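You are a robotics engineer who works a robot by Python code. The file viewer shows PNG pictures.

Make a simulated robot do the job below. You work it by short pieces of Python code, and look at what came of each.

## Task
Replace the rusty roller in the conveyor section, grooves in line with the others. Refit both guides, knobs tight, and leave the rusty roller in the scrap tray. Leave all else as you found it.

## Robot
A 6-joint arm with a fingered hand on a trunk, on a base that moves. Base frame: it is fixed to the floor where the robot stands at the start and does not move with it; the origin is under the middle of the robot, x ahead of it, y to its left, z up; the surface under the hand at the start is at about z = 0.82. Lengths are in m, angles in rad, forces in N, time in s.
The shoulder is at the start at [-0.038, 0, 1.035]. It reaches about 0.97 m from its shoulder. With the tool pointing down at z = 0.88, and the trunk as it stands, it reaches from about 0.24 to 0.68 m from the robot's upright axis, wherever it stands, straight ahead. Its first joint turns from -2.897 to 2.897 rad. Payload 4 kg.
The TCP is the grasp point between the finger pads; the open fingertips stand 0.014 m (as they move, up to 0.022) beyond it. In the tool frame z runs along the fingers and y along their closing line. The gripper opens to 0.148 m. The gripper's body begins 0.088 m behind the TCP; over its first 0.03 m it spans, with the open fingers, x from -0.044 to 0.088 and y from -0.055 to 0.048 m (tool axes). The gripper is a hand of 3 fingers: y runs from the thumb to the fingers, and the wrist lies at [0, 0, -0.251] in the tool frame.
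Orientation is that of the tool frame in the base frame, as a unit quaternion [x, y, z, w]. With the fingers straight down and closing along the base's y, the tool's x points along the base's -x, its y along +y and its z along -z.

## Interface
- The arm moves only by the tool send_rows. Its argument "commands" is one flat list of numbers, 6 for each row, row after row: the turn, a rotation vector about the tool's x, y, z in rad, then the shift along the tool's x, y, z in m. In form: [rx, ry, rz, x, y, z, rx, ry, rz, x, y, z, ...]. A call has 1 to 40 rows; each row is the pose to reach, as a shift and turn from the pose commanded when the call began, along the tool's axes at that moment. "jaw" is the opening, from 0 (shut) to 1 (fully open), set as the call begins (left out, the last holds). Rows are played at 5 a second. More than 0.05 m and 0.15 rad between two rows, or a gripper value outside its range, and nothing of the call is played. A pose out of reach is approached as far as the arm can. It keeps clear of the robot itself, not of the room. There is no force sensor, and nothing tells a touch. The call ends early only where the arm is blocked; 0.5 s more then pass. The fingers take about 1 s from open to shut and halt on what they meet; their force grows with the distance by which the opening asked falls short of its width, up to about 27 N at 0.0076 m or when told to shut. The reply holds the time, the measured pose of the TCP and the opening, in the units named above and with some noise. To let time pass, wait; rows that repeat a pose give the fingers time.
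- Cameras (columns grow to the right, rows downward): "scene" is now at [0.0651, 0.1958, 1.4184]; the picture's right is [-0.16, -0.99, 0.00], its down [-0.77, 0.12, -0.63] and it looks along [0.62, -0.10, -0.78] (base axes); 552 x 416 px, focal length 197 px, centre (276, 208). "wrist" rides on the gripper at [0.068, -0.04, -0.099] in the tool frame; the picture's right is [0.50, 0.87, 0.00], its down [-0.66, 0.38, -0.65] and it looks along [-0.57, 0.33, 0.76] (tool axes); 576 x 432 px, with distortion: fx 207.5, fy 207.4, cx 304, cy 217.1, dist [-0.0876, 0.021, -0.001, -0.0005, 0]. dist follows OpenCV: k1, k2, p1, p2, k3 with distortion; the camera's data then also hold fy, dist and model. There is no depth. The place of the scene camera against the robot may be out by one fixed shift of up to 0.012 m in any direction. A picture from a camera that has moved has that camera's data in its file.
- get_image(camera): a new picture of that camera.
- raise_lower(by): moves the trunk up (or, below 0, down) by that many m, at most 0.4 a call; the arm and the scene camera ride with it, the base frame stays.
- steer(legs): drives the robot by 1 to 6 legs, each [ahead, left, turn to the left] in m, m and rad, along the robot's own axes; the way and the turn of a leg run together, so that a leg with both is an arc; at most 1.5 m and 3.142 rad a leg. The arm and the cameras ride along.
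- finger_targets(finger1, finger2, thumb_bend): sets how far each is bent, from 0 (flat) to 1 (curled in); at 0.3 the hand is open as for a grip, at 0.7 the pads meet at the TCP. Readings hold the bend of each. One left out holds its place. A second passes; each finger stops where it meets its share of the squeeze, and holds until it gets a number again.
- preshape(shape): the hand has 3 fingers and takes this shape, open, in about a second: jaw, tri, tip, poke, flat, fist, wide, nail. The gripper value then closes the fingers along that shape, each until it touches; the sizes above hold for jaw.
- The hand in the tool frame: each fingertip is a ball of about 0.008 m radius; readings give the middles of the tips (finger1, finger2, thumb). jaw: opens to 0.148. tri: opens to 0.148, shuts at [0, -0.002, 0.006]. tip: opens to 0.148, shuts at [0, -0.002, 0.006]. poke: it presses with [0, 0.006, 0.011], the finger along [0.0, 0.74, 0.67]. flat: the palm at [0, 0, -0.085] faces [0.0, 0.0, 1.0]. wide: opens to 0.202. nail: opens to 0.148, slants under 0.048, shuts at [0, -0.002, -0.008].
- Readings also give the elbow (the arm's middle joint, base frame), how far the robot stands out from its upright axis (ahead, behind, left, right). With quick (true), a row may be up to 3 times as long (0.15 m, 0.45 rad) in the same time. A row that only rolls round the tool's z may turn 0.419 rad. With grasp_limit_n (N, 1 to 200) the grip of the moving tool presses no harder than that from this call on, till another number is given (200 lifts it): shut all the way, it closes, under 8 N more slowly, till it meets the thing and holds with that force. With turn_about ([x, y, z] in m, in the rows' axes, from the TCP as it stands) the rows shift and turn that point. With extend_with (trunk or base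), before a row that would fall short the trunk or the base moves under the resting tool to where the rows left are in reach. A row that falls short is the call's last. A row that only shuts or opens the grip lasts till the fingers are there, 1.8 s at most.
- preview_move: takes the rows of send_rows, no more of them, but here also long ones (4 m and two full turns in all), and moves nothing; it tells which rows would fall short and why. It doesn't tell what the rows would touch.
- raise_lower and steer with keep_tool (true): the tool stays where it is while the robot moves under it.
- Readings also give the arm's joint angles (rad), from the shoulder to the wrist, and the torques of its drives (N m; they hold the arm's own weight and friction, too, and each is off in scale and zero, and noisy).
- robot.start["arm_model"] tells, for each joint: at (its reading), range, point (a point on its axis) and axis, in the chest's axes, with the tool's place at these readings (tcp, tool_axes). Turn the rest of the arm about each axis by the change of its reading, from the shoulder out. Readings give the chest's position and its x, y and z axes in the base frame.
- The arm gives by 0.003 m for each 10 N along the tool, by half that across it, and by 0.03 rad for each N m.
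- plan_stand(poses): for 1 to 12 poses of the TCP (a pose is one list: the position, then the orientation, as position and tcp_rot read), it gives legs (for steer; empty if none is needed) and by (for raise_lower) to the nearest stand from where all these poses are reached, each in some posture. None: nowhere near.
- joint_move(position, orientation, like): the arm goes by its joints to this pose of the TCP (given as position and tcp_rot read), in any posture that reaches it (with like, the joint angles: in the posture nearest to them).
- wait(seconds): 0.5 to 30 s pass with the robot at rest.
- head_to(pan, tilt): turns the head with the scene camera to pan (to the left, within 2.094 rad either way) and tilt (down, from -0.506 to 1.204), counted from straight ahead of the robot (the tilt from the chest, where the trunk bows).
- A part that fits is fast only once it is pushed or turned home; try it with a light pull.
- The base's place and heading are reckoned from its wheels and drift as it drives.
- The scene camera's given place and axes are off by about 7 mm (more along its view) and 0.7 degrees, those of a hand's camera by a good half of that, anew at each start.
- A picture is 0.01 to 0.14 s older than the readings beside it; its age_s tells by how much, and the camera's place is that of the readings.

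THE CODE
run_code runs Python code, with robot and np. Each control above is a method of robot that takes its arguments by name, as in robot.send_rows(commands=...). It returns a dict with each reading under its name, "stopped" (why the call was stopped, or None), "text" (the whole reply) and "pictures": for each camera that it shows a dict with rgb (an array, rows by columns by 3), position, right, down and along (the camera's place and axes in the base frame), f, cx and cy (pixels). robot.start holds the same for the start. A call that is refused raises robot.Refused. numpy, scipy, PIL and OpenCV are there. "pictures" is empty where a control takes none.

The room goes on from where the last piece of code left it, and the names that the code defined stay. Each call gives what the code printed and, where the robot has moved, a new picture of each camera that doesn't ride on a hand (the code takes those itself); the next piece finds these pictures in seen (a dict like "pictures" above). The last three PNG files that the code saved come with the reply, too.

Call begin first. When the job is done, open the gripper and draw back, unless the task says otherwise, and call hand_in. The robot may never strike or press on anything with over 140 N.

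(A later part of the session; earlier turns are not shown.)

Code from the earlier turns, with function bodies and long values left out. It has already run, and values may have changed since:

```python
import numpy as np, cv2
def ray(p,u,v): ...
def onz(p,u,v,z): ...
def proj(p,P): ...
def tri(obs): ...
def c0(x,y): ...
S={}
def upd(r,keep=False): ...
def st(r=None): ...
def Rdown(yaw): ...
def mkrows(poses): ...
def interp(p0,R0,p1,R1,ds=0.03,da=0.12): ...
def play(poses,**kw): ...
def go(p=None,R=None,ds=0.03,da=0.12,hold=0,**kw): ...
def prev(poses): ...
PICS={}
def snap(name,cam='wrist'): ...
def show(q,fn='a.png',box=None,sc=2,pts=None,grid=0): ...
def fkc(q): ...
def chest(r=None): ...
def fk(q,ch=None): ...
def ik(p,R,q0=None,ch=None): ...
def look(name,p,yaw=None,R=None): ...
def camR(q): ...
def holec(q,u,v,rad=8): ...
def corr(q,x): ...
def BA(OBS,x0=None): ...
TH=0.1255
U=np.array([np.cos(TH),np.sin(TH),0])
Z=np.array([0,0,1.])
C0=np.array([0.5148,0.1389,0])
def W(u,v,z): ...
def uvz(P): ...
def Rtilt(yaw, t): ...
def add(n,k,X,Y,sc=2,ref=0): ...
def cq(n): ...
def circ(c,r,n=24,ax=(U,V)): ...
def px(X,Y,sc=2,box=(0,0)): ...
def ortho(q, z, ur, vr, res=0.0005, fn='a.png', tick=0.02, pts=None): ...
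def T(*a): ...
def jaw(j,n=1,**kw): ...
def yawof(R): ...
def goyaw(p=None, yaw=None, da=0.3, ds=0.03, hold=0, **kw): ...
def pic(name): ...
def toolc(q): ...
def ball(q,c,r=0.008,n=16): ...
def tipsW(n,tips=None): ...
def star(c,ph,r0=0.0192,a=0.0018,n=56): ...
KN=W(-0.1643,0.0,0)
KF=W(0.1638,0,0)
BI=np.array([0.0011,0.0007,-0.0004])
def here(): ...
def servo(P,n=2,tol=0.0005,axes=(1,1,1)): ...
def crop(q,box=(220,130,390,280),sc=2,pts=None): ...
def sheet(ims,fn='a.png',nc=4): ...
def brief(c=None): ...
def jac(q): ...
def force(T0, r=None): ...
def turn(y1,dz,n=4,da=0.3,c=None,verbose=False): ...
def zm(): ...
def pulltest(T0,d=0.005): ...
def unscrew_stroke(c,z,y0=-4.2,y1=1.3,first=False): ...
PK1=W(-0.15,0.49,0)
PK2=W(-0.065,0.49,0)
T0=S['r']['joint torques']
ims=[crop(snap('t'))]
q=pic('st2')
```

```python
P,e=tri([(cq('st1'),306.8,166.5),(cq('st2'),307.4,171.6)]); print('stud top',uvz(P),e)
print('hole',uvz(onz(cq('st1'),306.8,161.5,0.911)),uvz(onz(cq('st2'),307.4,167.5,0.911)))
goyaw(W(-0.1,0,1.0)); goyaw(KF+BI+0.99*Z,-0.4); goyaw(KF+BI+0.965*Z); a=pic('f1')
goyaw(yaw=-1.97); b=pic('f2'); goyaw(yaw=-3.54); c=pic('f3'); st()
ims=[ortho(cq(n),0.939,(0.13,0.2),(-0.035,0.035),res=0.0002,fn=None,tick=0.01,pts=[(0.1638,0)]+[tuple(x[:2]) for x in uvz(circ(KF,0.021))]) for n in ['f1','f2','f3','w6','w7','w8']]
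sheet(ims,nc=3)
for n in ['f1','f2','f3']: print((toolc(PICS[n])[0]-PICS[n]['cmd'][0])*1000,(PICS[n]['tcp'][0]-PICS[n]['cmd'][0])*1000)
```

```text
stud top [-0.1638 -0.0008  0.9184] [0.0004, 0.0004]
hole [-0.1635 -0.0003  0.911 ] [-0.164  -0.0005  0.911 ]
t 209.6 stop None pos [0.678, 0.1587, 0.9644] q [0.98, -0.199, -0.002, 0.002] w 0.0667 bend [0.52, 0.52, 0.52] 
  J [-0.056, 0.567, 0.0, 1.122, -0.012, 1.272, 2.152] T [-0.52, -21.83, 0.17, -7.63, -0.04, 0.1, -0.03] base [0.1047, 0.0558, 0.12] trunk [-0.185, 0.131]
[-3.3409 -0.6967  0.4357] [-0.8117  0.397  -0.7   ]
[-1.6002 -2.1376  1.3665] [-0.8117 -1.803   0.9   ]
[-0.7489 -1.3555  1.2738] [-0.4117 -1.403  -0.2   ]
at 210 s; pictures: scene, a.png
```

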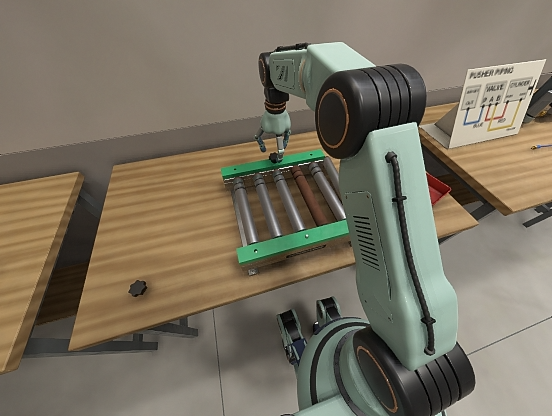

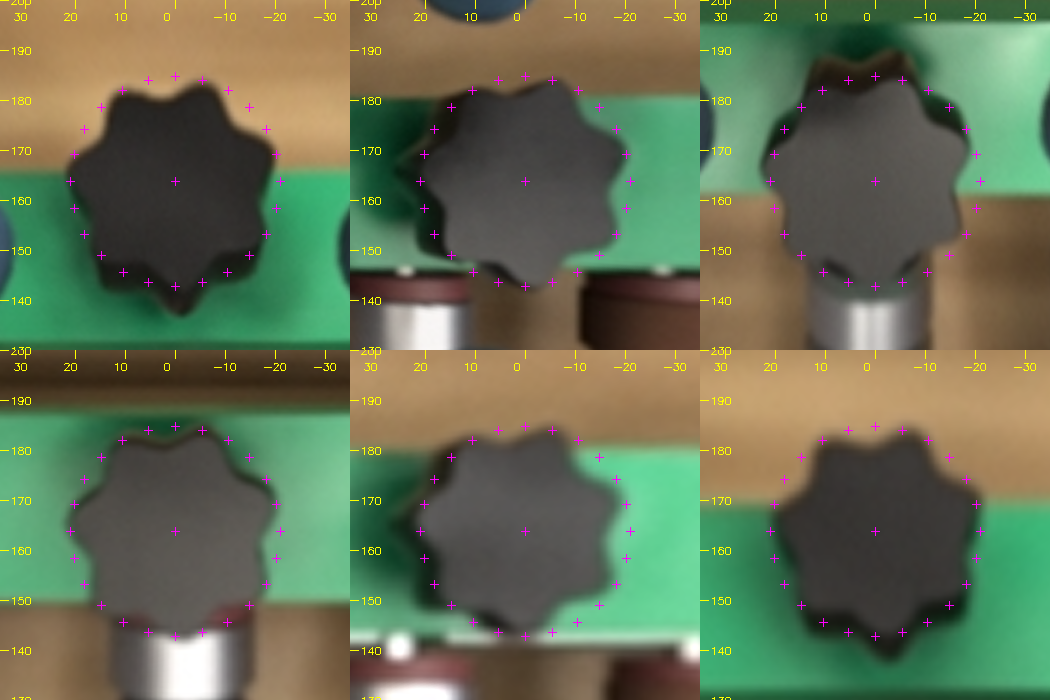

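```python
cF=KF+np.array([0.0015,0.0012,0])
goyaw(cF+0.965*Z,-4.2); go(cF+0.938*Z,ds=0.01)
ims=[]; zK=0.938; NSF=0
for i in range(3):
    lag,im=unscrew_stroke(cF,zK,first=(i==0)); ims+=im; zK+=0.0011; NSF+=1
    if lag<0.0015: break
sheet(ims,nc=4); print(NSF,zK)
```

```text
grip 0.038
force after turn [-0.6 -2.9  1.8]
dev [-0.0007 -0.001  -0.0044] 0.007
pull: rose 1.3 of 4.0 mm; cmd-meas 3.9; force [-0.2 -2.7  9.9] w 0.0371
grip 0.037
force after turn [1.4 2.2 2.2]
dev [-0.001  -0.002  -0.0049] 0.004
pull: rose 0.7 of 4.0 mm; cmd-meas 4.5; force [ 3.7  2.  10.1] w 0.0371
grip 0.0388
force after turn [ 3.4 -1.2  2.9]
dev [-0.0024 -0.0003 -0.0057] 0.007
pull: rose 0.6 of 4.0 mm; cmd-meas 5.1; force [ 2.9 -0.9 10.9] w 0.0384
3 0.9412999999999999
at 259 s; pictures: scene, a.png
```

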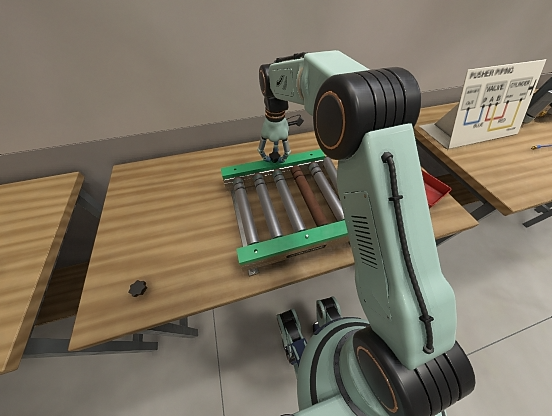

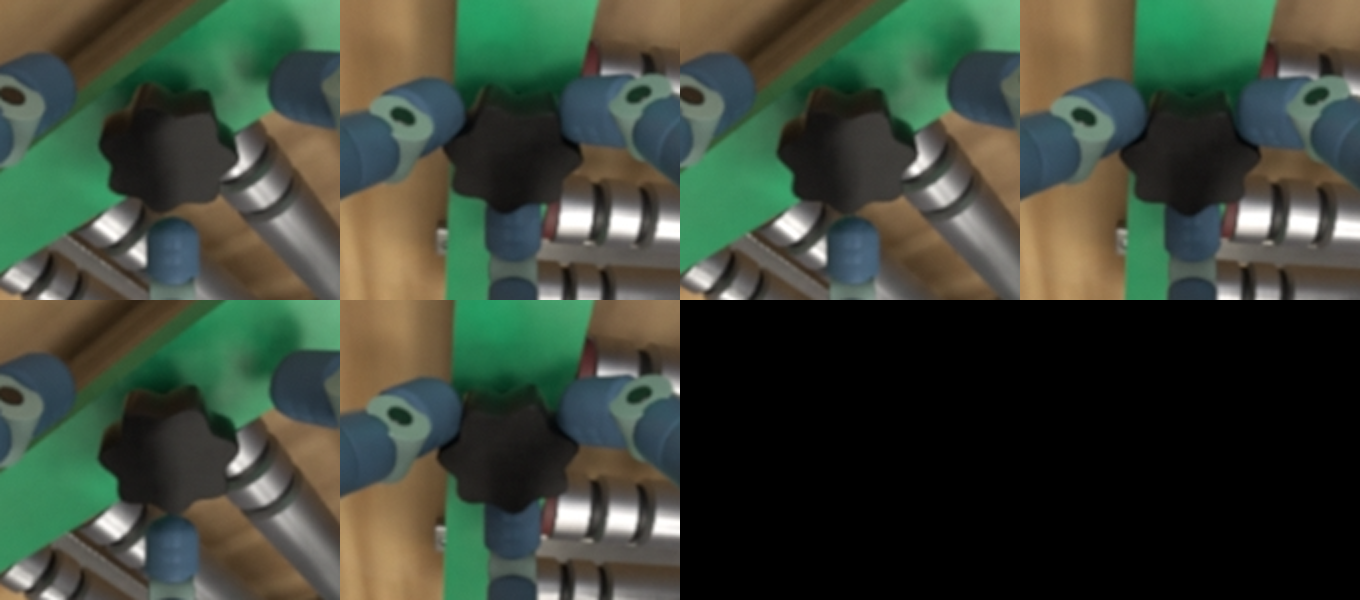

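```python
ims=[]; zK+=0.0005
for i in range(2):
    lag,im=unscrew_stroke(cF,zK); ims+=im; zK+=0.0011; NSF+=1
    if lag<0.002: break
sheet(ims,nc=4); print(NSF,zK,lag)
```

```text
grip 0.0385
force after turn [3.1 0.  2.4]
dev [-0.0007 -0.0002 -0.0056] 0.004
pull: rose -0.4 of 4.0 mm; cmd-meas 5.6; force [ 3.5 -0.1 10.8] w 0.0384
grip 0.0374
force after turn [-0.  -0.4 -0.5]
pull: rose 3.9 of 4.0 mm; cmd-meas -0.0; force [-0.3 -0.1  0.1] w 0.0362
5 0.9439999999999998 -4.369060265285718e-05
at 293 s; pictures: scene, a.png
```

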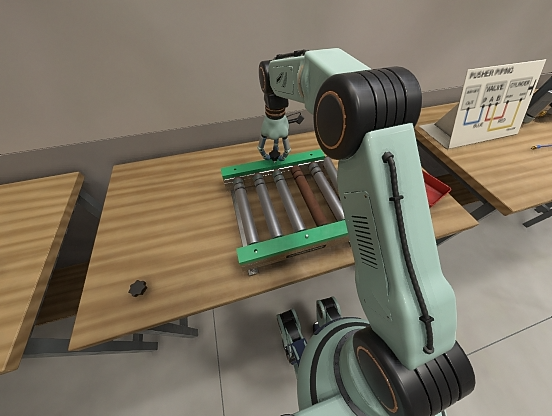

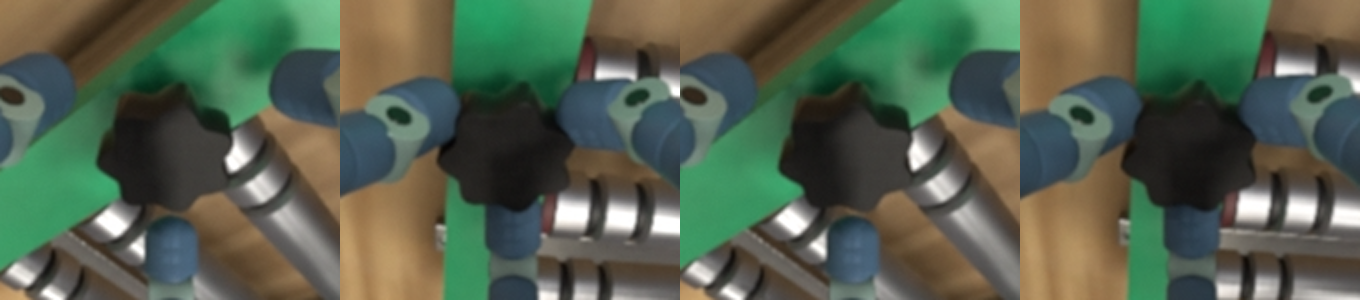

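```python
PK2=W(-0.05,0.49,0)
go(S['p']+0.02*Z,ds=0.004); go(S['p']+0.03*Z,ds=0.01); a=crop(pic('st3'),box=(220,80,390,280))
goyaw(W(0.05,0.22,0.99),0.4); goyaw(PK2+0.93*Z,-0.4); goyaw(PK2+0.87*Z); b=crop(snap('t'),box=(220,80,390,280))
go(PK2+0.855*Z,ds=0.005,hold=1); T0=S['r']['joint torques']; brief(PK2)
for z in [0.851,0.849,0.847,0.8455,0.844,0.8425]:
    go(PK2+z*Z,hold=1); F=force(T0); print(z,round(zm(),4),F)
    if F[2]<-3.: break
sheet([a,b,crop(snap('t'),box=(220,80,390,280))])
```

```text
yaw cmd -0.400 meas -0.399 p [ -2.418   -2.0217 853.3018] w 0.0365 T [-3.65, -23.75, 0.09, -7.25, -0.01, 0.08, 0.0] tipz [0.005, 0.0059, 0.0054] None
0.851 0.85 [ 0.2  0.  -0.1]
0.849 0.8479 [ 0.1  0.2 -0.6]
0.847 0.8458 [-0.2 -0.2 -0.2]
0.8455 0.8453 [ 0.1  0.3 -4. ]
at 305 s; pictures: scene, a.png
```

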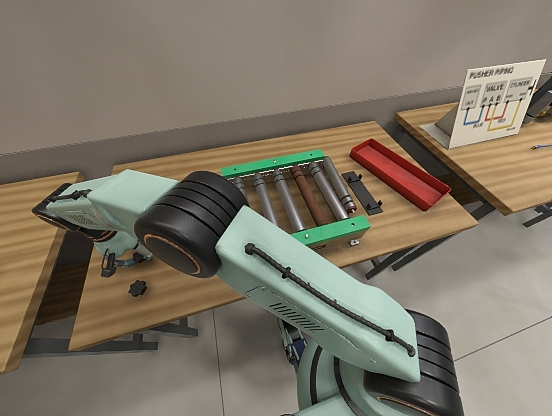

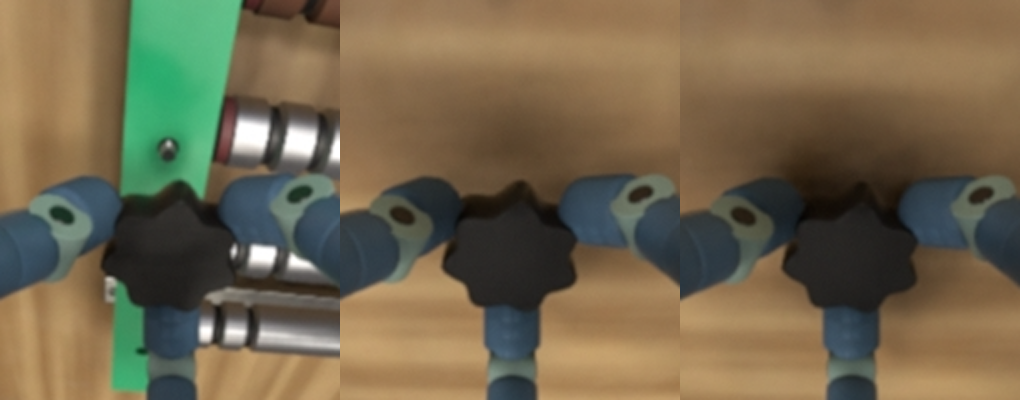

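```python
go(PK2+0.8462*Z,hold=1)
for j in [0.23,0.28,0.45]: jaw(j,2)
go(PK2+0.90*Z,ds=0.01); a=pic('pk2'); show(a,'a.png',sc=1.5)
goyaw(W(-0.07,0.45,0.99)); YG=TH-np.pi/2
goyaw(W(-0.15,0.1,1.0),YG)
upd(robot.preshape(shape='jaw'),keep=True); jaw(0.6)
GN=W(-0.1628+0.0093,0,0)   # TCP so that thumb and fingers touch at equal radius
goyaw(GN+BI+0.95*Z); q=pic('g1'); st()
tp=np.array(S['r']['fingertips']); print(tp)
tw=tipsW('g1'); print(uvz(tw))
tl=tw.copy(); tl[:,2]=0.902
show(q,'b.png',sc=2,pts=tl)
```

```text
t 319.0 stop None pos [0.3628, 0.1202, 0.9491] q [0.662, 0.749, 0.0, -0.003] w 0.0885 bend [0.46, 0.46, 0.47] 
  J [-0.112, -0.204, 0.0, 2.347, -0.023, 0.819, 0.124] T [-0.56, -7.41, 0.35, -6.34, 0.02, 0.21, -0.07] base [0.1047, 0.0558, 0.12] trunk [-0.185, 0.131]
[[ 0.045   0.0262  0.0063]
 [-0.0442  0.0268  0.0058]
 [-0.0004 -0.052   0.0065]]
[[-0.1284  0.0436  0.9435]
 [-0.128  -0.0456  0.944 ]
 [-0.2067 -0.0016  0.9435]]
at 320 s; pictures: scene, a.png, b.png
```

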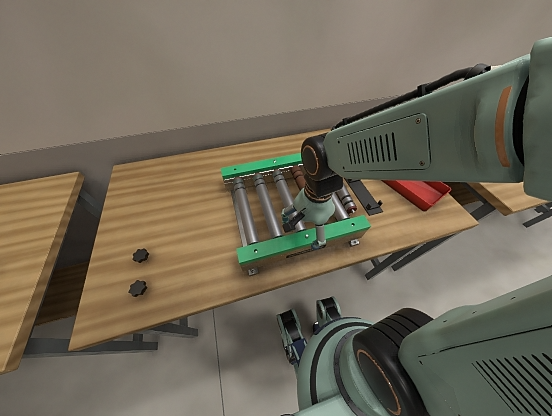

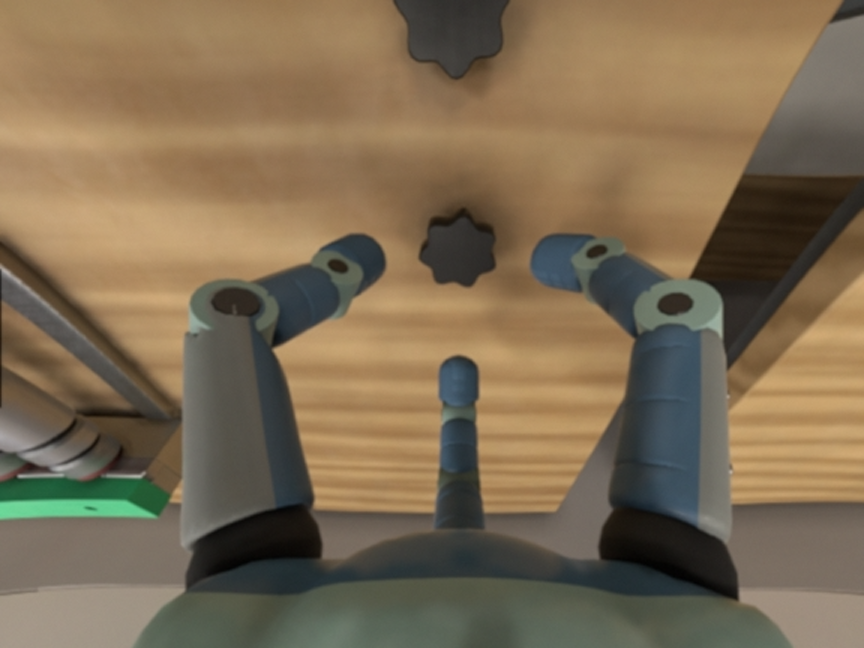

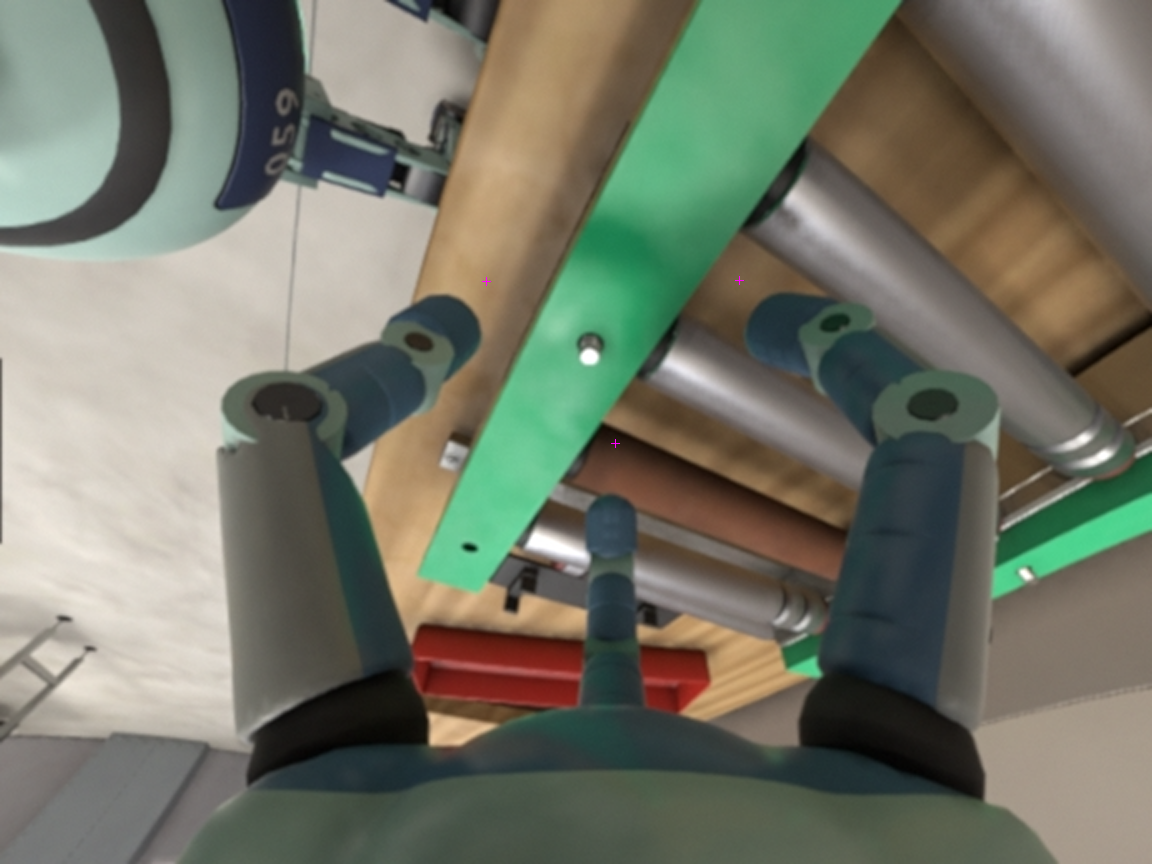

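```python
def onplane(q,u,v,n,d):
    o,r=ray(q,u,v); return o+r*(d-(o-C0)@n)/(r@n)
print('bottom edge',uvz(onplane(cq('st2'),307,135,U,-0.1835)),'top edge',uvz(onz(cq('st2'),307,143,0.911)),uvz(onz(cq('st2'),307,189,0.911)))
jaw(0.56)
go(GN+BI+0.92*Z,ds=0.01); go(GN+BI+0.909*Z,ds=0.004,hold=1); T0=S['r']['joint torques']; a=crop(pic('g2'),box=(170,100,440,310)); brief(GN)
jaw(0,2); brief(GN); print(S['r']['fingertips'],S['r']['bend'],force(T0)); b=crop(pic('g3'),box=(170,100,440,310))
sheet([a,b])
```

```text
bottom edge [-0.1835 -0.0008  0.888 ] top edge [-0.185  -0.0009  0.911 ] [-0.1428 -0.0008  0.911 ]
yaw cmd -1.445 meas -1.447 p [ -0.4643  -2.3936 908.5769] w 0.0823 T [0.09, -8.13, -0.01, -5.94, 0.0, 0.06, -0.04] tipz [0.005, 0.006, 0.0058] None
yaw cmd -1.445 meas -1.447 p [ -0.0784  -2.4738 908.7053] w 0.0531 T [-0.74, -8.21, 0.11, -5.08, 0.12, 0.51, 0.02] tipz [0.0062, 0.007, 0.0068] None
[[0.0322, 0.0177, 0.0062], [-0.026, 0.0167, 0.007], [0.0001, -0.0389, 0.0068]] [0.55, 0.57, 0.54] [-2.1  0.8  0.7]
at 325 s; pictures: scene, a.png
```

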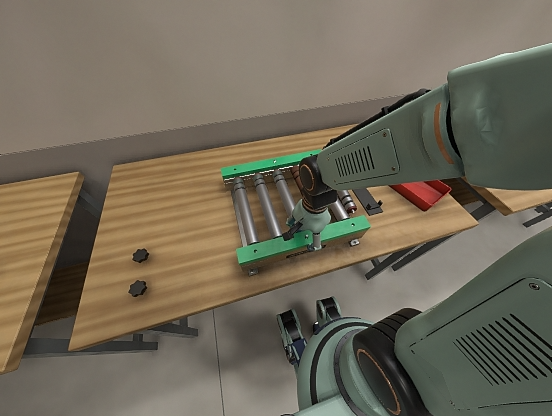

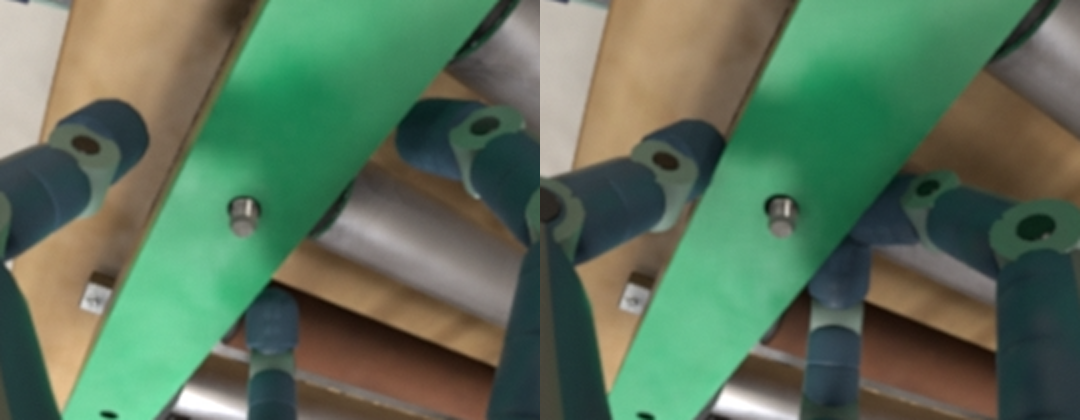

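```python
q=cq('g3'); tw=tipsW('g3'); print(uvz(tw))
show(q,'a.png',box=(170,100,470,330),sc=4,pts=np.vstack([ball(q,t) for t in tw]))
q=snap('s','scene'); show(q,'b.png',box=(260,180,360,270),sc=8)
```

```text
[[-0.1365  0.0316  0.9015]
 [-0.1376 -0.0266  0.9007]
 [-0.1932 -0.0004  0.9012]]
at 325 s; pictures: a.png, b.png
```

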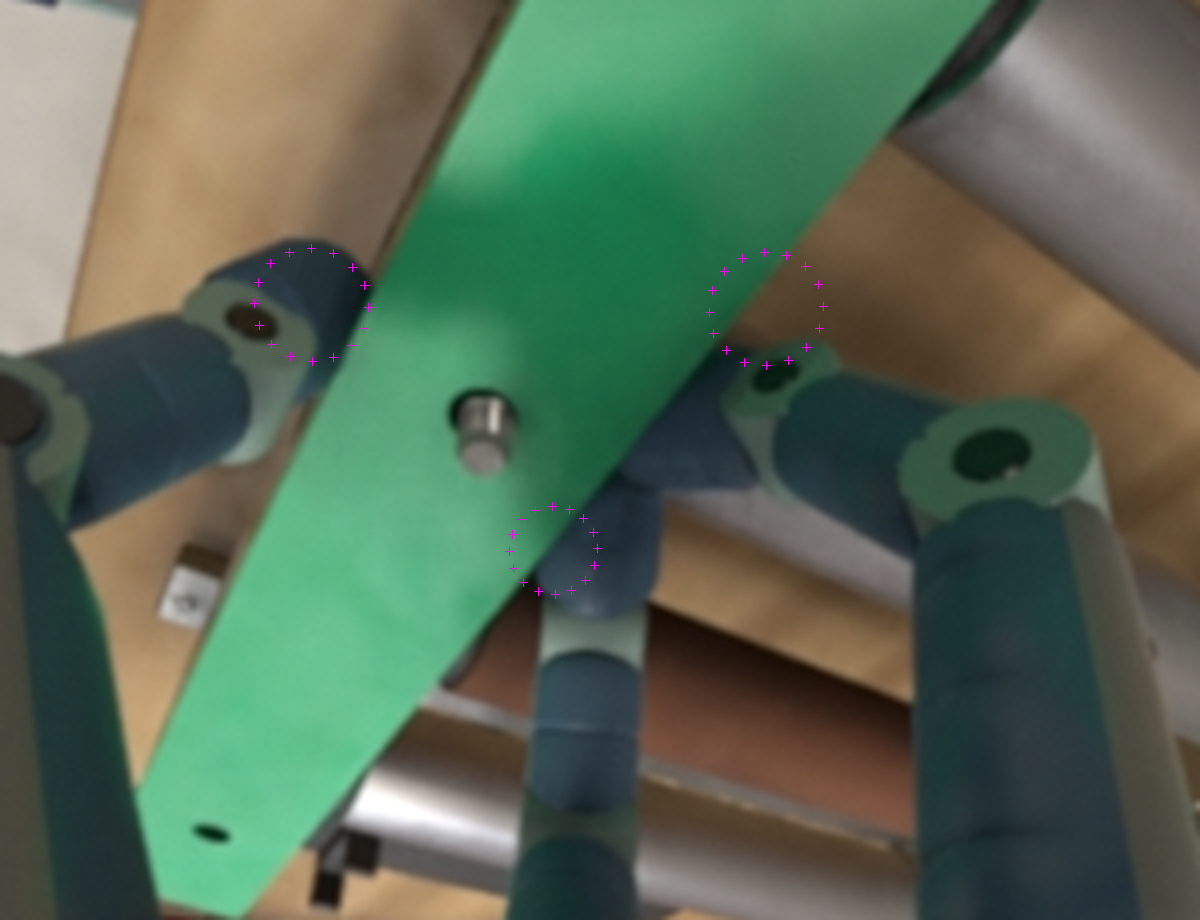

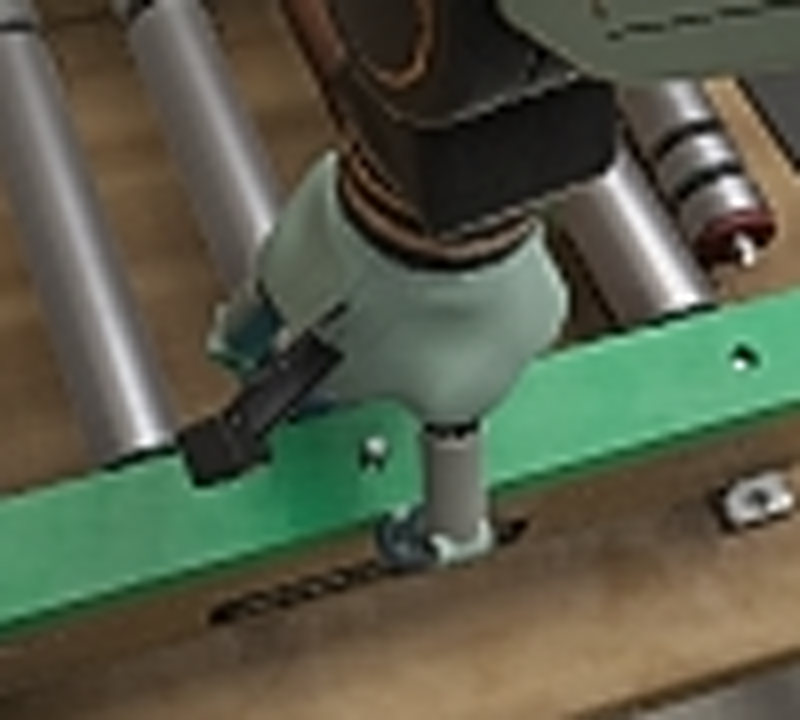

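```python
r=upd(robot.wait(seconds=1.0),keep=True); print(r['text']); q=pic('g4'); tw=tipsW('g4'); print(uvz(tw))
show(q,'a.png',box=(170,100,470,330),sc=4,pts=np.vstack([ball(q,t) for t in tw]))
```

```text
time: 326.4
position: [0.3645, 0.1189, 0.909]
tcp_rot: [0.663, 0.749, -0.001, 0.0]
grip_width: 0.0447
shape: jaw
bend: [0.68, 0.69, 0.54]
fingertips: [[0.01, 0.0142, 0.0003], [-0.0069, 0.0141, 0.0008], [0.0, -0.0373, 0.006]]
joint angles: [-0.108, -0.115, 0.0, 2.4, -0.031, 0.674, 0.131]
joint torques: [-1.01, -8.26, 0.26, -4.66, 0.22, 0.95, -0.05]
elbow: [0.13, 0.056, 1.4034]
trunk travel left (down, up): [-0.185, 0.131]
robot x, y, heading: [0.1047, 0.0558, 0.12]
stands out: [0.321, 0.311, 0.351, 0.26]
chest position: [0.0347, 0.0464, 1.0407]
chest axes: [[0.9755, 0.1205, -0.1843], [-0.1225, 0.9925, 0.0001], [0.1829, 0.0225, 0.9829]]
head pan, tilt: [-0.298, 0.949]
[[-0.1384  0.0074  0.9077]
 [-0.1386 -0.0095  0.9072]
 [-0.1899 -0.0024  0.9021]]
at 327 s; pictures: scene, a.png
```

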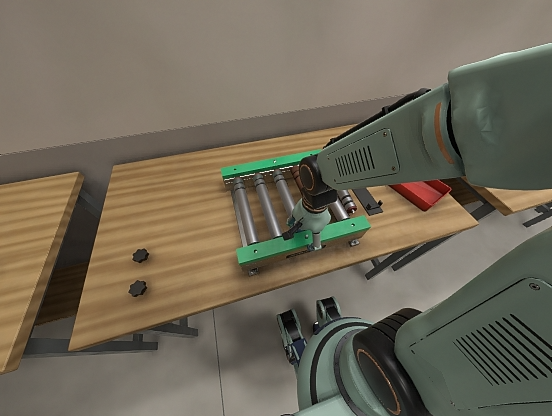

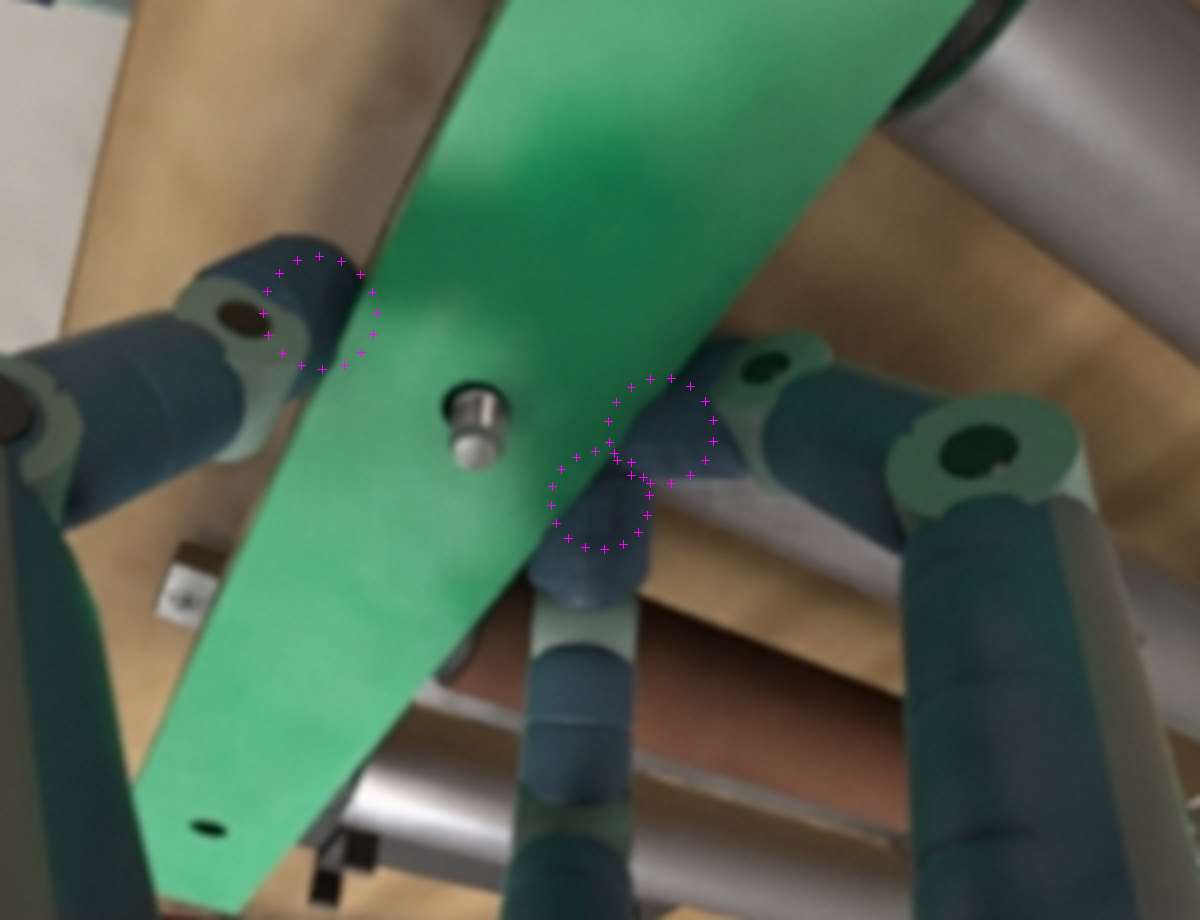

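```python
def tips():
    r=S['r']; print('w',r['grip_width'],'bend',r['bend'],'tips',(np.array(r['fingertips'])*1000).round(1).tolist())
def rest(t=1.0): return upd(robot.wait(seconds=t),keep=True)
jaw(0.54,2); rest(); tips(); T0=S['r']['joint torques']
jaw(0,2,grasp_limit_n=8); tips(); 
for i in range(3): rest(); tips(); print(force(T0))
q=pic('g5'); tw=tipsW('g5'); print(uvz(tw))
show(q,'a.png',box=(170,100,470,330),sc=4,pts=np.vstack([ball(q,t) for t in tw]))
```

```text
w 0.0806 bend [0.48, 0.48, 0.48] tips [[41.9, 24.1, 5.4], [-41.0, 24.6, 5.3], [0.2, -48.7, 6.3]]
w 0.0527 bend [0.55, 0.58, 0.54] tips [[30.8, 18.4, 6.1], [-25.8, 16.1, 6.4], [0.6, -39.4, 6.1]]
w 0.0476 bend [0.55, 0.6, 0.54] tips [[30.8, 18.4, 6.1], [-18.8, 14.9, 8.9], [0.3, -40.4, 7.2]]
[-3.7  1.5 -1.6]
w 0.0457 bend [0.6, 0.63, 0.54] tips [[23.3, 14.9, 4.3], [-14.0, 13.8, 7.0], [0.0, -37.7, 6.5]]
[-3.4  1.8 -0.4]
w 0.0453 bend [0.6, 0.63, 0.54] tips [[24.1, 15.1, 3.9], [-15.0, 14.0, 7.4], [0.3, -39.8, 5.4]]
[-4.5  1.4 -0. ]
[[-0.1369  0.0214  0.9046]
 [-0.138  -0.0177  0.9011]
 [-0.1918 -0.0024  0.9031]]
at 335 s; pictures: scene, a.png
```

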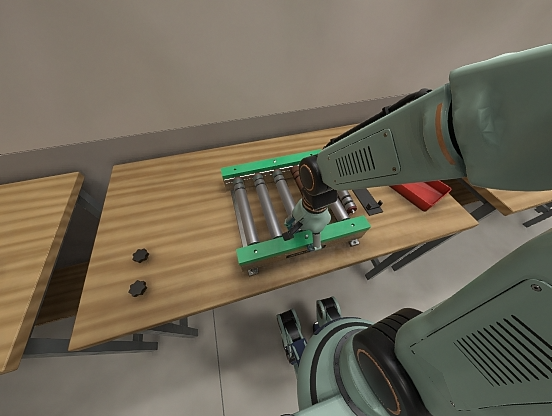

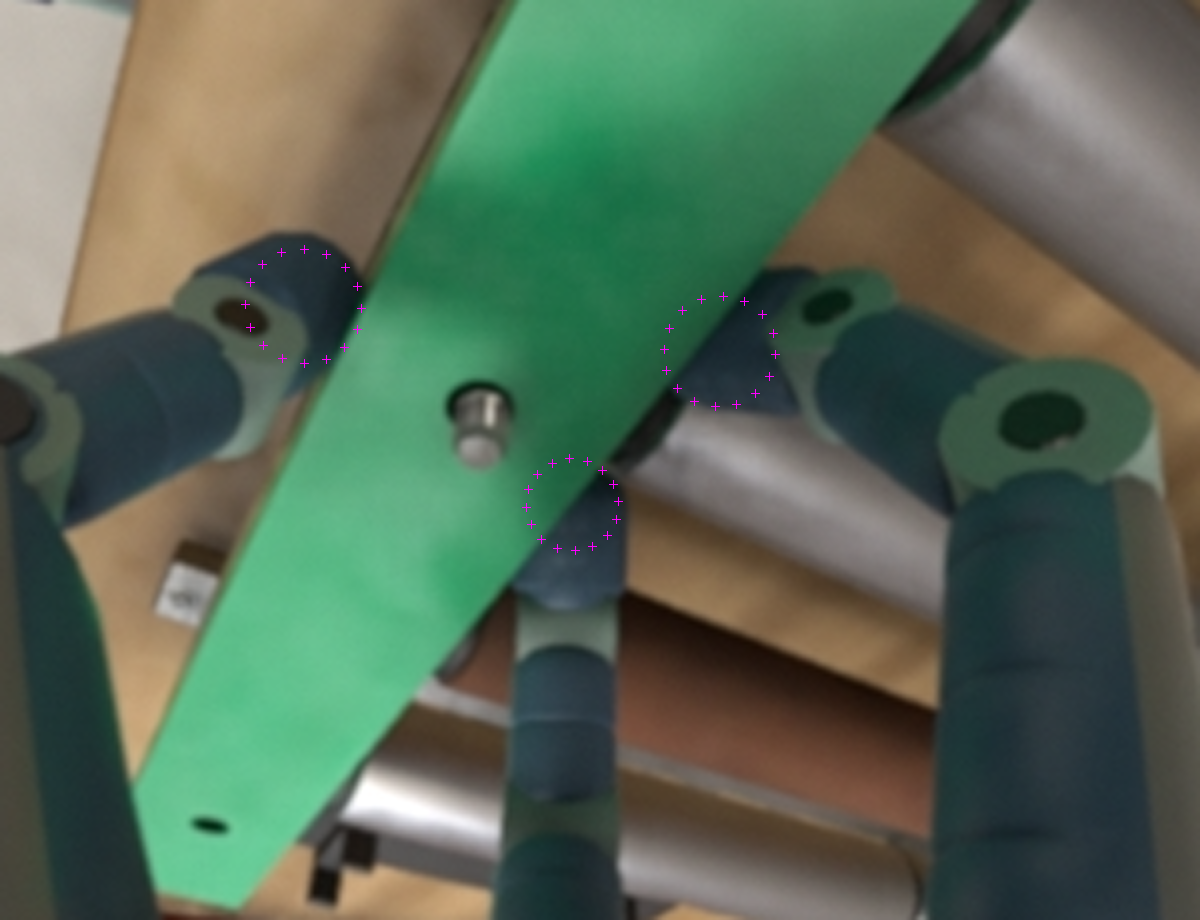

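```python
jaw(0.5,2,grasp_limit_n=12); rest(); tips(); T0=S['r']['joint torques']
def ft(**kw):
    r=upd(robot.finger_targets(**kw),keep=True); return r
ft(finger1=0.55,finger2=0.55,thumb_bend=0.52); tips(); print(force(T0))
ft(finger1=0.565,finger2=0.565); tips(); print(force(T0))
for i in range(3):
    go(S['p']-0.0015*U,hold=1); tips(); print(force(T0),uvz(S['pm']))
```

```text
w 0.0748 bend [0.5, 0.5, 0.5] tips [[38.7, 23.2, 5.6], [-38.7, 23.6, 5.5], [0.6, -44.7, 6.4]]
w 0.0525 bend [0.55, 0.55, 0.52] tips [[31.7, 18.4, 5.9], [-30.9, 18.1, 6.4], [-0.4, -42.0, 6.6]]
[-0.2  0.2 -0. ]
w 0.0509 bend [0.56, 0.56, 0.52] tips [[30.0, 16.9, 5.9], [-29.4, 17.1, 5.6], [-0.4, -42.0, 6.6]]
[-1.6  0.1  0.4]
w 0.051 bend [0.56, 0.56, 0.52] tips [[29.9, 17.7, 6.7], [-29.4, 17.2, 6.1], [-0.4, -42.0, 6.6]]
[-3.8 -0.2 -0.9] [-0.1534 -0.0006  0.9087]
w 0.051 bend [0.56, 0.56, 0.52] tips [[30.6, 16.3, 6.7], [-28.9, 16.5, 6.5], [-0.4, -42.0, 6.6]]
[-5.4 -1.  -0.1] [-0.1542  0.0005  0.9085]
w 0.0516 bend [0.55, 0.56, 0.52] tips [[29.8, 18.3, 5.7], [-28.5, 17.5, 5.3], [-0.4, -42.0, 6.6]]
[-7.2 -0.9 -0.8] [-0.1556 -0.0014  0.9087]
at 341 s; pictures: scene
```

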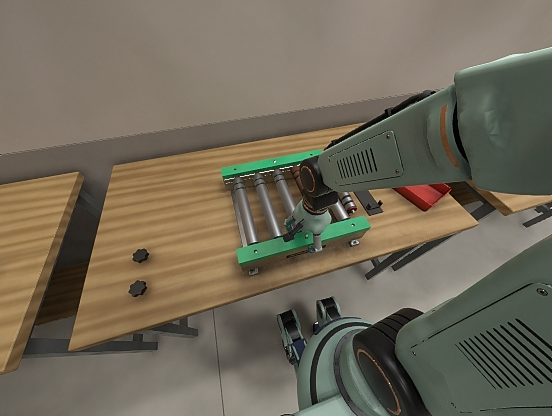

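```python
go(S['p']+0.001*U,hold=1)
ft(thumb_bend=0.62); tips(); print(force(T0))
for i in range(3): rest(); tips(); print(force(T0),uvz(S['pm']),uvz(S['p']))
q=pic('g6'); tw=tipsW('g6'); print(uvz(tw))
show(q,'a.png',box=(170,100,470,330),sc=4,pts=np.vstack([ball(q,t) for t in tw]))
```

```text
w 0.046 bend [0.55, 0.55, 0.59] tips [[28.6, 18.6, 7.3], [-30.7, 19.1, 6.1], [-1.0, -33.6, 9.1]]
[-2.1 -1.3 -2.8]
w 0.0462 bend [0.55, 0.55, 0.59] tips [[30.4, 18.6, 6.1], [-29.2, 19.1, 6.5], [-1.0, -33.6, 9.1]]
[-1.9 -0.6 -2.9] [-0.1559 -0.0013  0.9093] [-0.1558  0.0006  0.9086]
w 0.0462 bend [0.55, 0.55, 0.59] tips [[30.4, 18.6, 6.1], [-29.2, 19.1, 6.5], [-1.0, -33.6, 9.1]]
[-2.1 -0.5 -3.1] [-0.1559 -0.0013  0.9093] [-0.1558  0.0006  0.9086]
w 0.0462 bend [0.55, 0.55, 0.59] tips [[30.4, 18.6, 6.1], [-29.2, 19.1, 6.5], [-1.0, -33.6, 9.1]]
[-2.1 -0.6 -3.3] [-0.1559 -0.0014  0.9093] [-0.1558  0.0006  0.9086]
[[-0.1393  0.0293  0.9034]
 [-0.1389 -0.0303  0.903 ]
 [-0.1916 -0.0021  0.9007]]
at 347 s; pictures: scene, a.png
```

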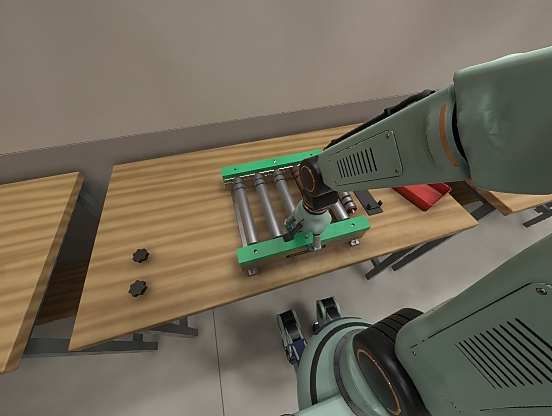

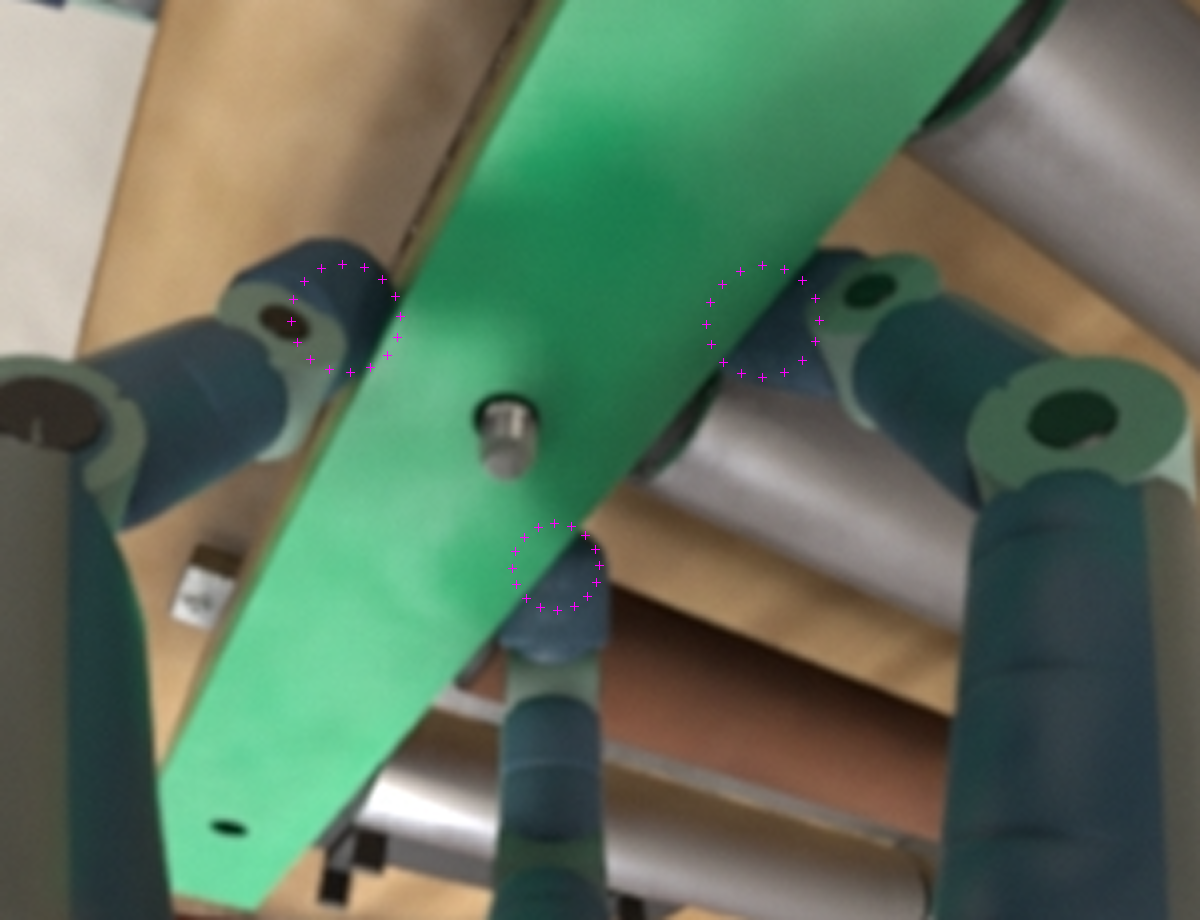

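```python
ims=[crop(cq('g6'),box=(150,0,470,350),sc=1.3)]
for i,dz in enumerate([0.004,0.006,0.008,0.012,0.015]):
    go(S['p']+dz*Z,ds=0.003,hold=1); tips(); print(force(T0),uvz(S['pm']),uvz(S['p'])); ims.append(crop(pic('gl%d'%i),box=(150,0,470,350),sc=1.3))
    if abs(force(T0)[2])>12: break
sheet(ims,nc=3)
q=snap('s','scene'); show(q,'b.png',box=(220,170,390,290),sc=6)
```

```text
w 0.046 bend [0.55, 0.55, 0.59] tips [[30.4, 18.6, 6.1], [-29.2, 19.1, 6.5], [-1.0, -33.6, 9.1]]
[-3.7  0.4  3. ] [-0.156  -0.0004  0.9118] [-0.1558  0.0006  0.9126]
w 0.0457 bend [0.55, 0.55, 0.59] tips [[29.3, 18.7, 5.6], [-29.2, 19.1, 6.5], [-1.0, -33.6, 9.1]]
[-4.2  0.3  5.7] [-0.1557 -0.0006  0.9171] [-0.1558  0.0006  0.9186]
w 0.0456 bend [0.55, 0.55, 0.59] tips [[30.8, 18.0, 6.4], [-29.2, 19.1, 6.5], [0.3, -34.7, 8.3]]
[-3.5  0.   2.8] [-0.1561 -0.0011  0.9247] [-0.1558  0.0006  0.9266]
w 0.0454 bend [0.56, 0.56, 0.59] tips [[30.8, 18.0, 6.4], [-28.6, 17.4, 7.0], [0.3, -34.7, 8.3]]
[-1.2  0.   2.8] [-0.1554 -0.0012  0.9376] [-0.1558  0.0006  0.9386]
w 0.0454 bend [0.56, 0.56, 0.59] tips [[30.6, 17.0, 5.8], [-28.6, 17.4, 7.0], [-0.6, -36.4, 9.1]]
[-0.5  0.1  3.4] [-0.1559 -0.0006  0.9542] [-0.1558  0.0006  0.9536]
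at 355 s; pictures: scene, a.png, b.png
```

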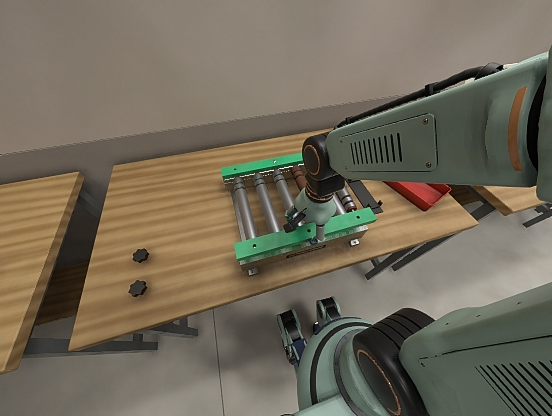

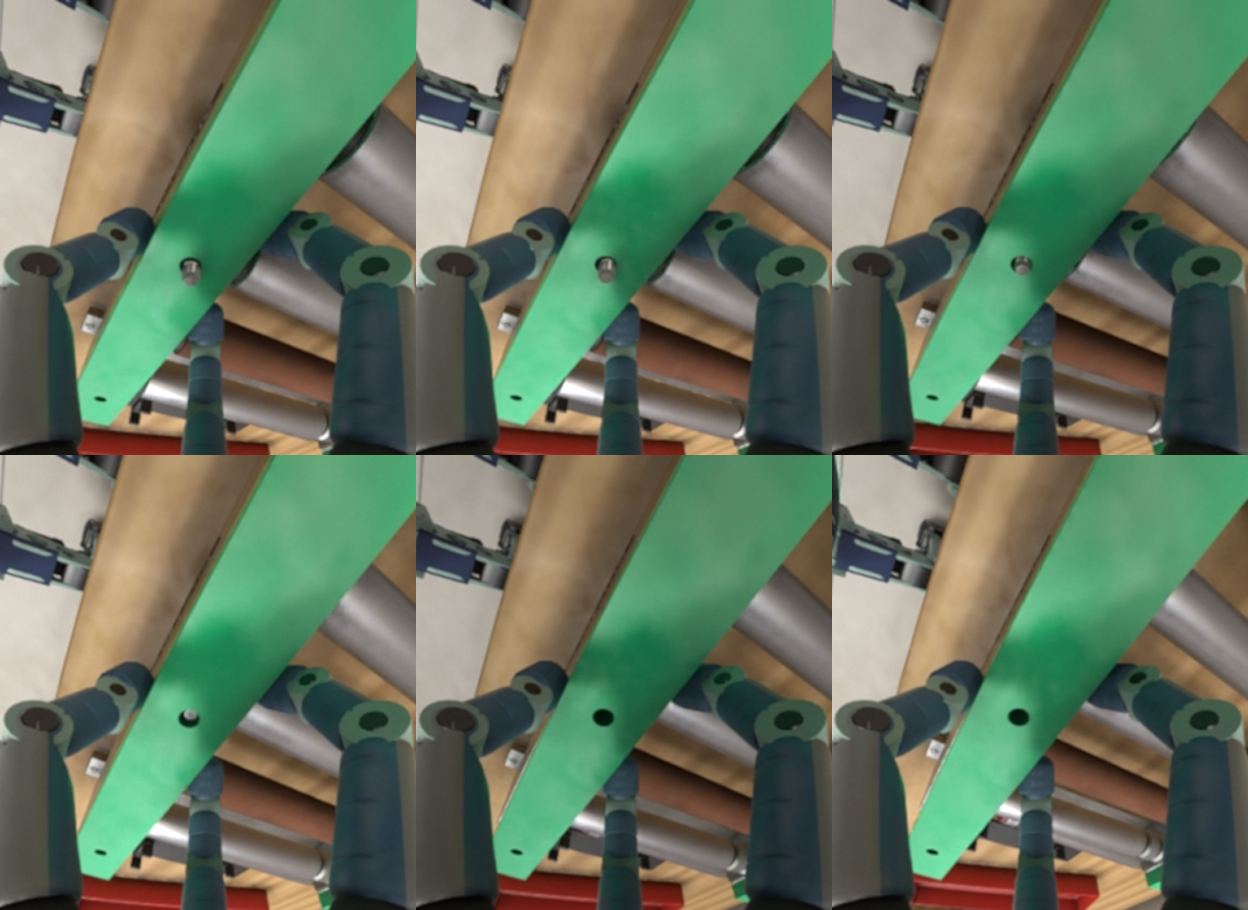

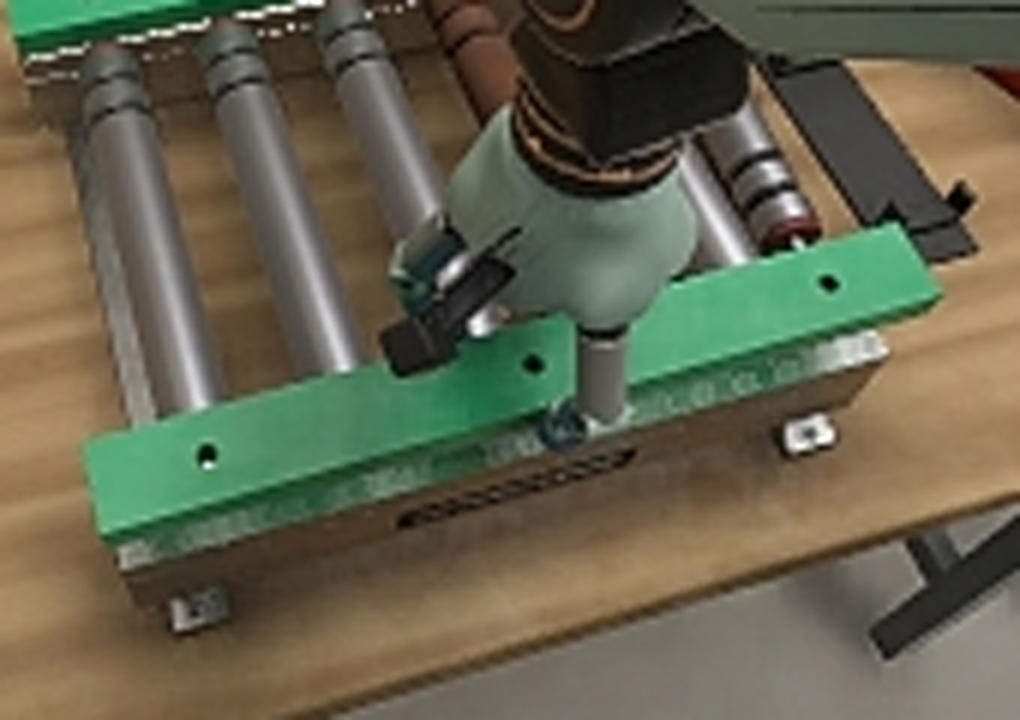

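```python
go(S['p']+0.035*Z,ds=0.01)
goyaw(W(-0.03,0.12,0.99),YG+0.4,ds=0.02,da=0.08); goyaw(W(0.03,0.307,0.98),TH,ds=0.02,da=0.08); tips()
PG1=W(0.03,0.307,0)
go(PG1+0.87*Z,ds=0.015); a=crop(pic('t'),box=(150,0,470,350),sc=1.3)
go(PG1+0.845*Z,ds=0.005,hold=1); T0=S['r']['joint torques']
for z in [0.842,0.840,0.838,0.8365,0.835,0.8335,0.832]:
    go(PG1+z*Z,hold=1); F=force(T0); print(z,round(zm(),4),F)
    if F[2]<-4.5: break
tips(); sheet([a,crop(pic('t'),box=(150,0,470,350),sc=1.3)])
```

```text
w 0.0455 bend [0.56, 0.56, 0.59] tips [[28.9, 16.9, 6.6], [-28.6, 17.4, 7.0], [-0.6, -36.4, 9.1]]
0.842 0.8413 [ 0.4 -0.1  0. ]
0.84 0.8395 [ 0.1 -0.1 -1.8]
0.838 0.839 [ 0.2 -0.2 -3.8]
0.8365 0.8383 [ 0.2 -0.2 -6.6]
w 0.0458 bend [0.56, 0.56, 0.59] tips [[28.9, 16.9, 6.6], [-27.7, 18.2, 7.5], [-0.6, -36.4, 9.1]]
at 368 s; pictures: scene, a.png
```

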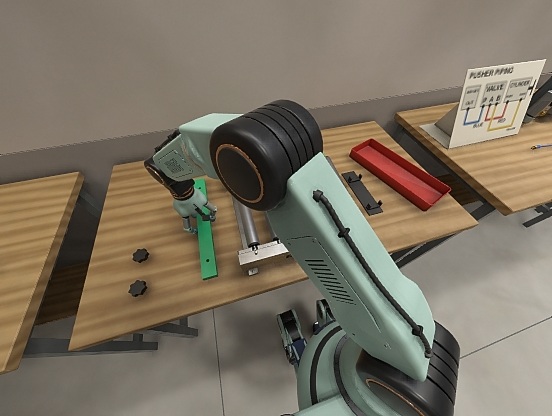

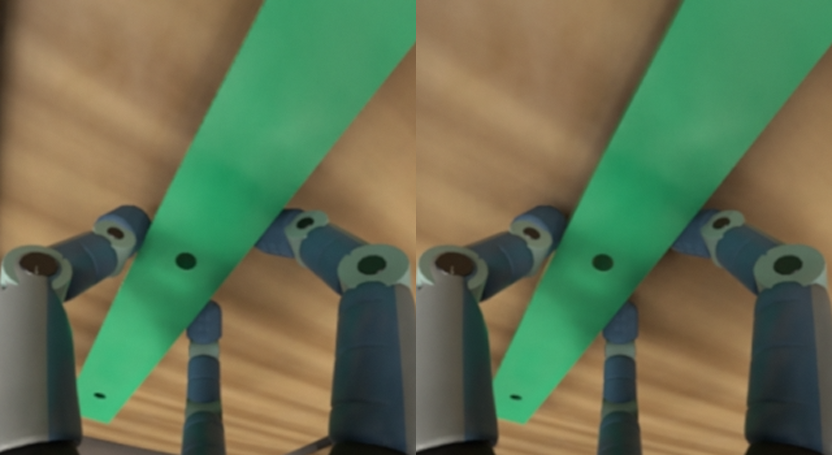

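```python
go(PG1+0.8385*Z,hold=1); ft(thumb_bend=0.5); jaw(0.56,2); tips()
go(PG1+0.90*Z,ds=0.012); q=pic('pg1')
goyaw(W(0.0,0.25,0.99)); jaw(1.0)
goyaw(W(-0.164,0.14,0.98),-1.97); q=pic('n1'); show(q,'a.png',sc=2,grid=40)
goyaw(W(-0.164,-0.05,0.97),-1.97); q=pic('n2'); show(q,'b.png',sc=2,grid=40)
goyaw(W(-0.12,-0.075,0.97),-3.54); q=pic('n3'); show(q,'c.png',sc=2,grid=40)
```

```text
w 0.0828 bend [0.47, 0.48, 0.48] tips [[43.7, 25.2, 5.5], [-42.7, 24.8, 5.7], [0.0, -49.2, 6.9]]
at 384 s; pictures: scene, a.png, b.png, c.png
```

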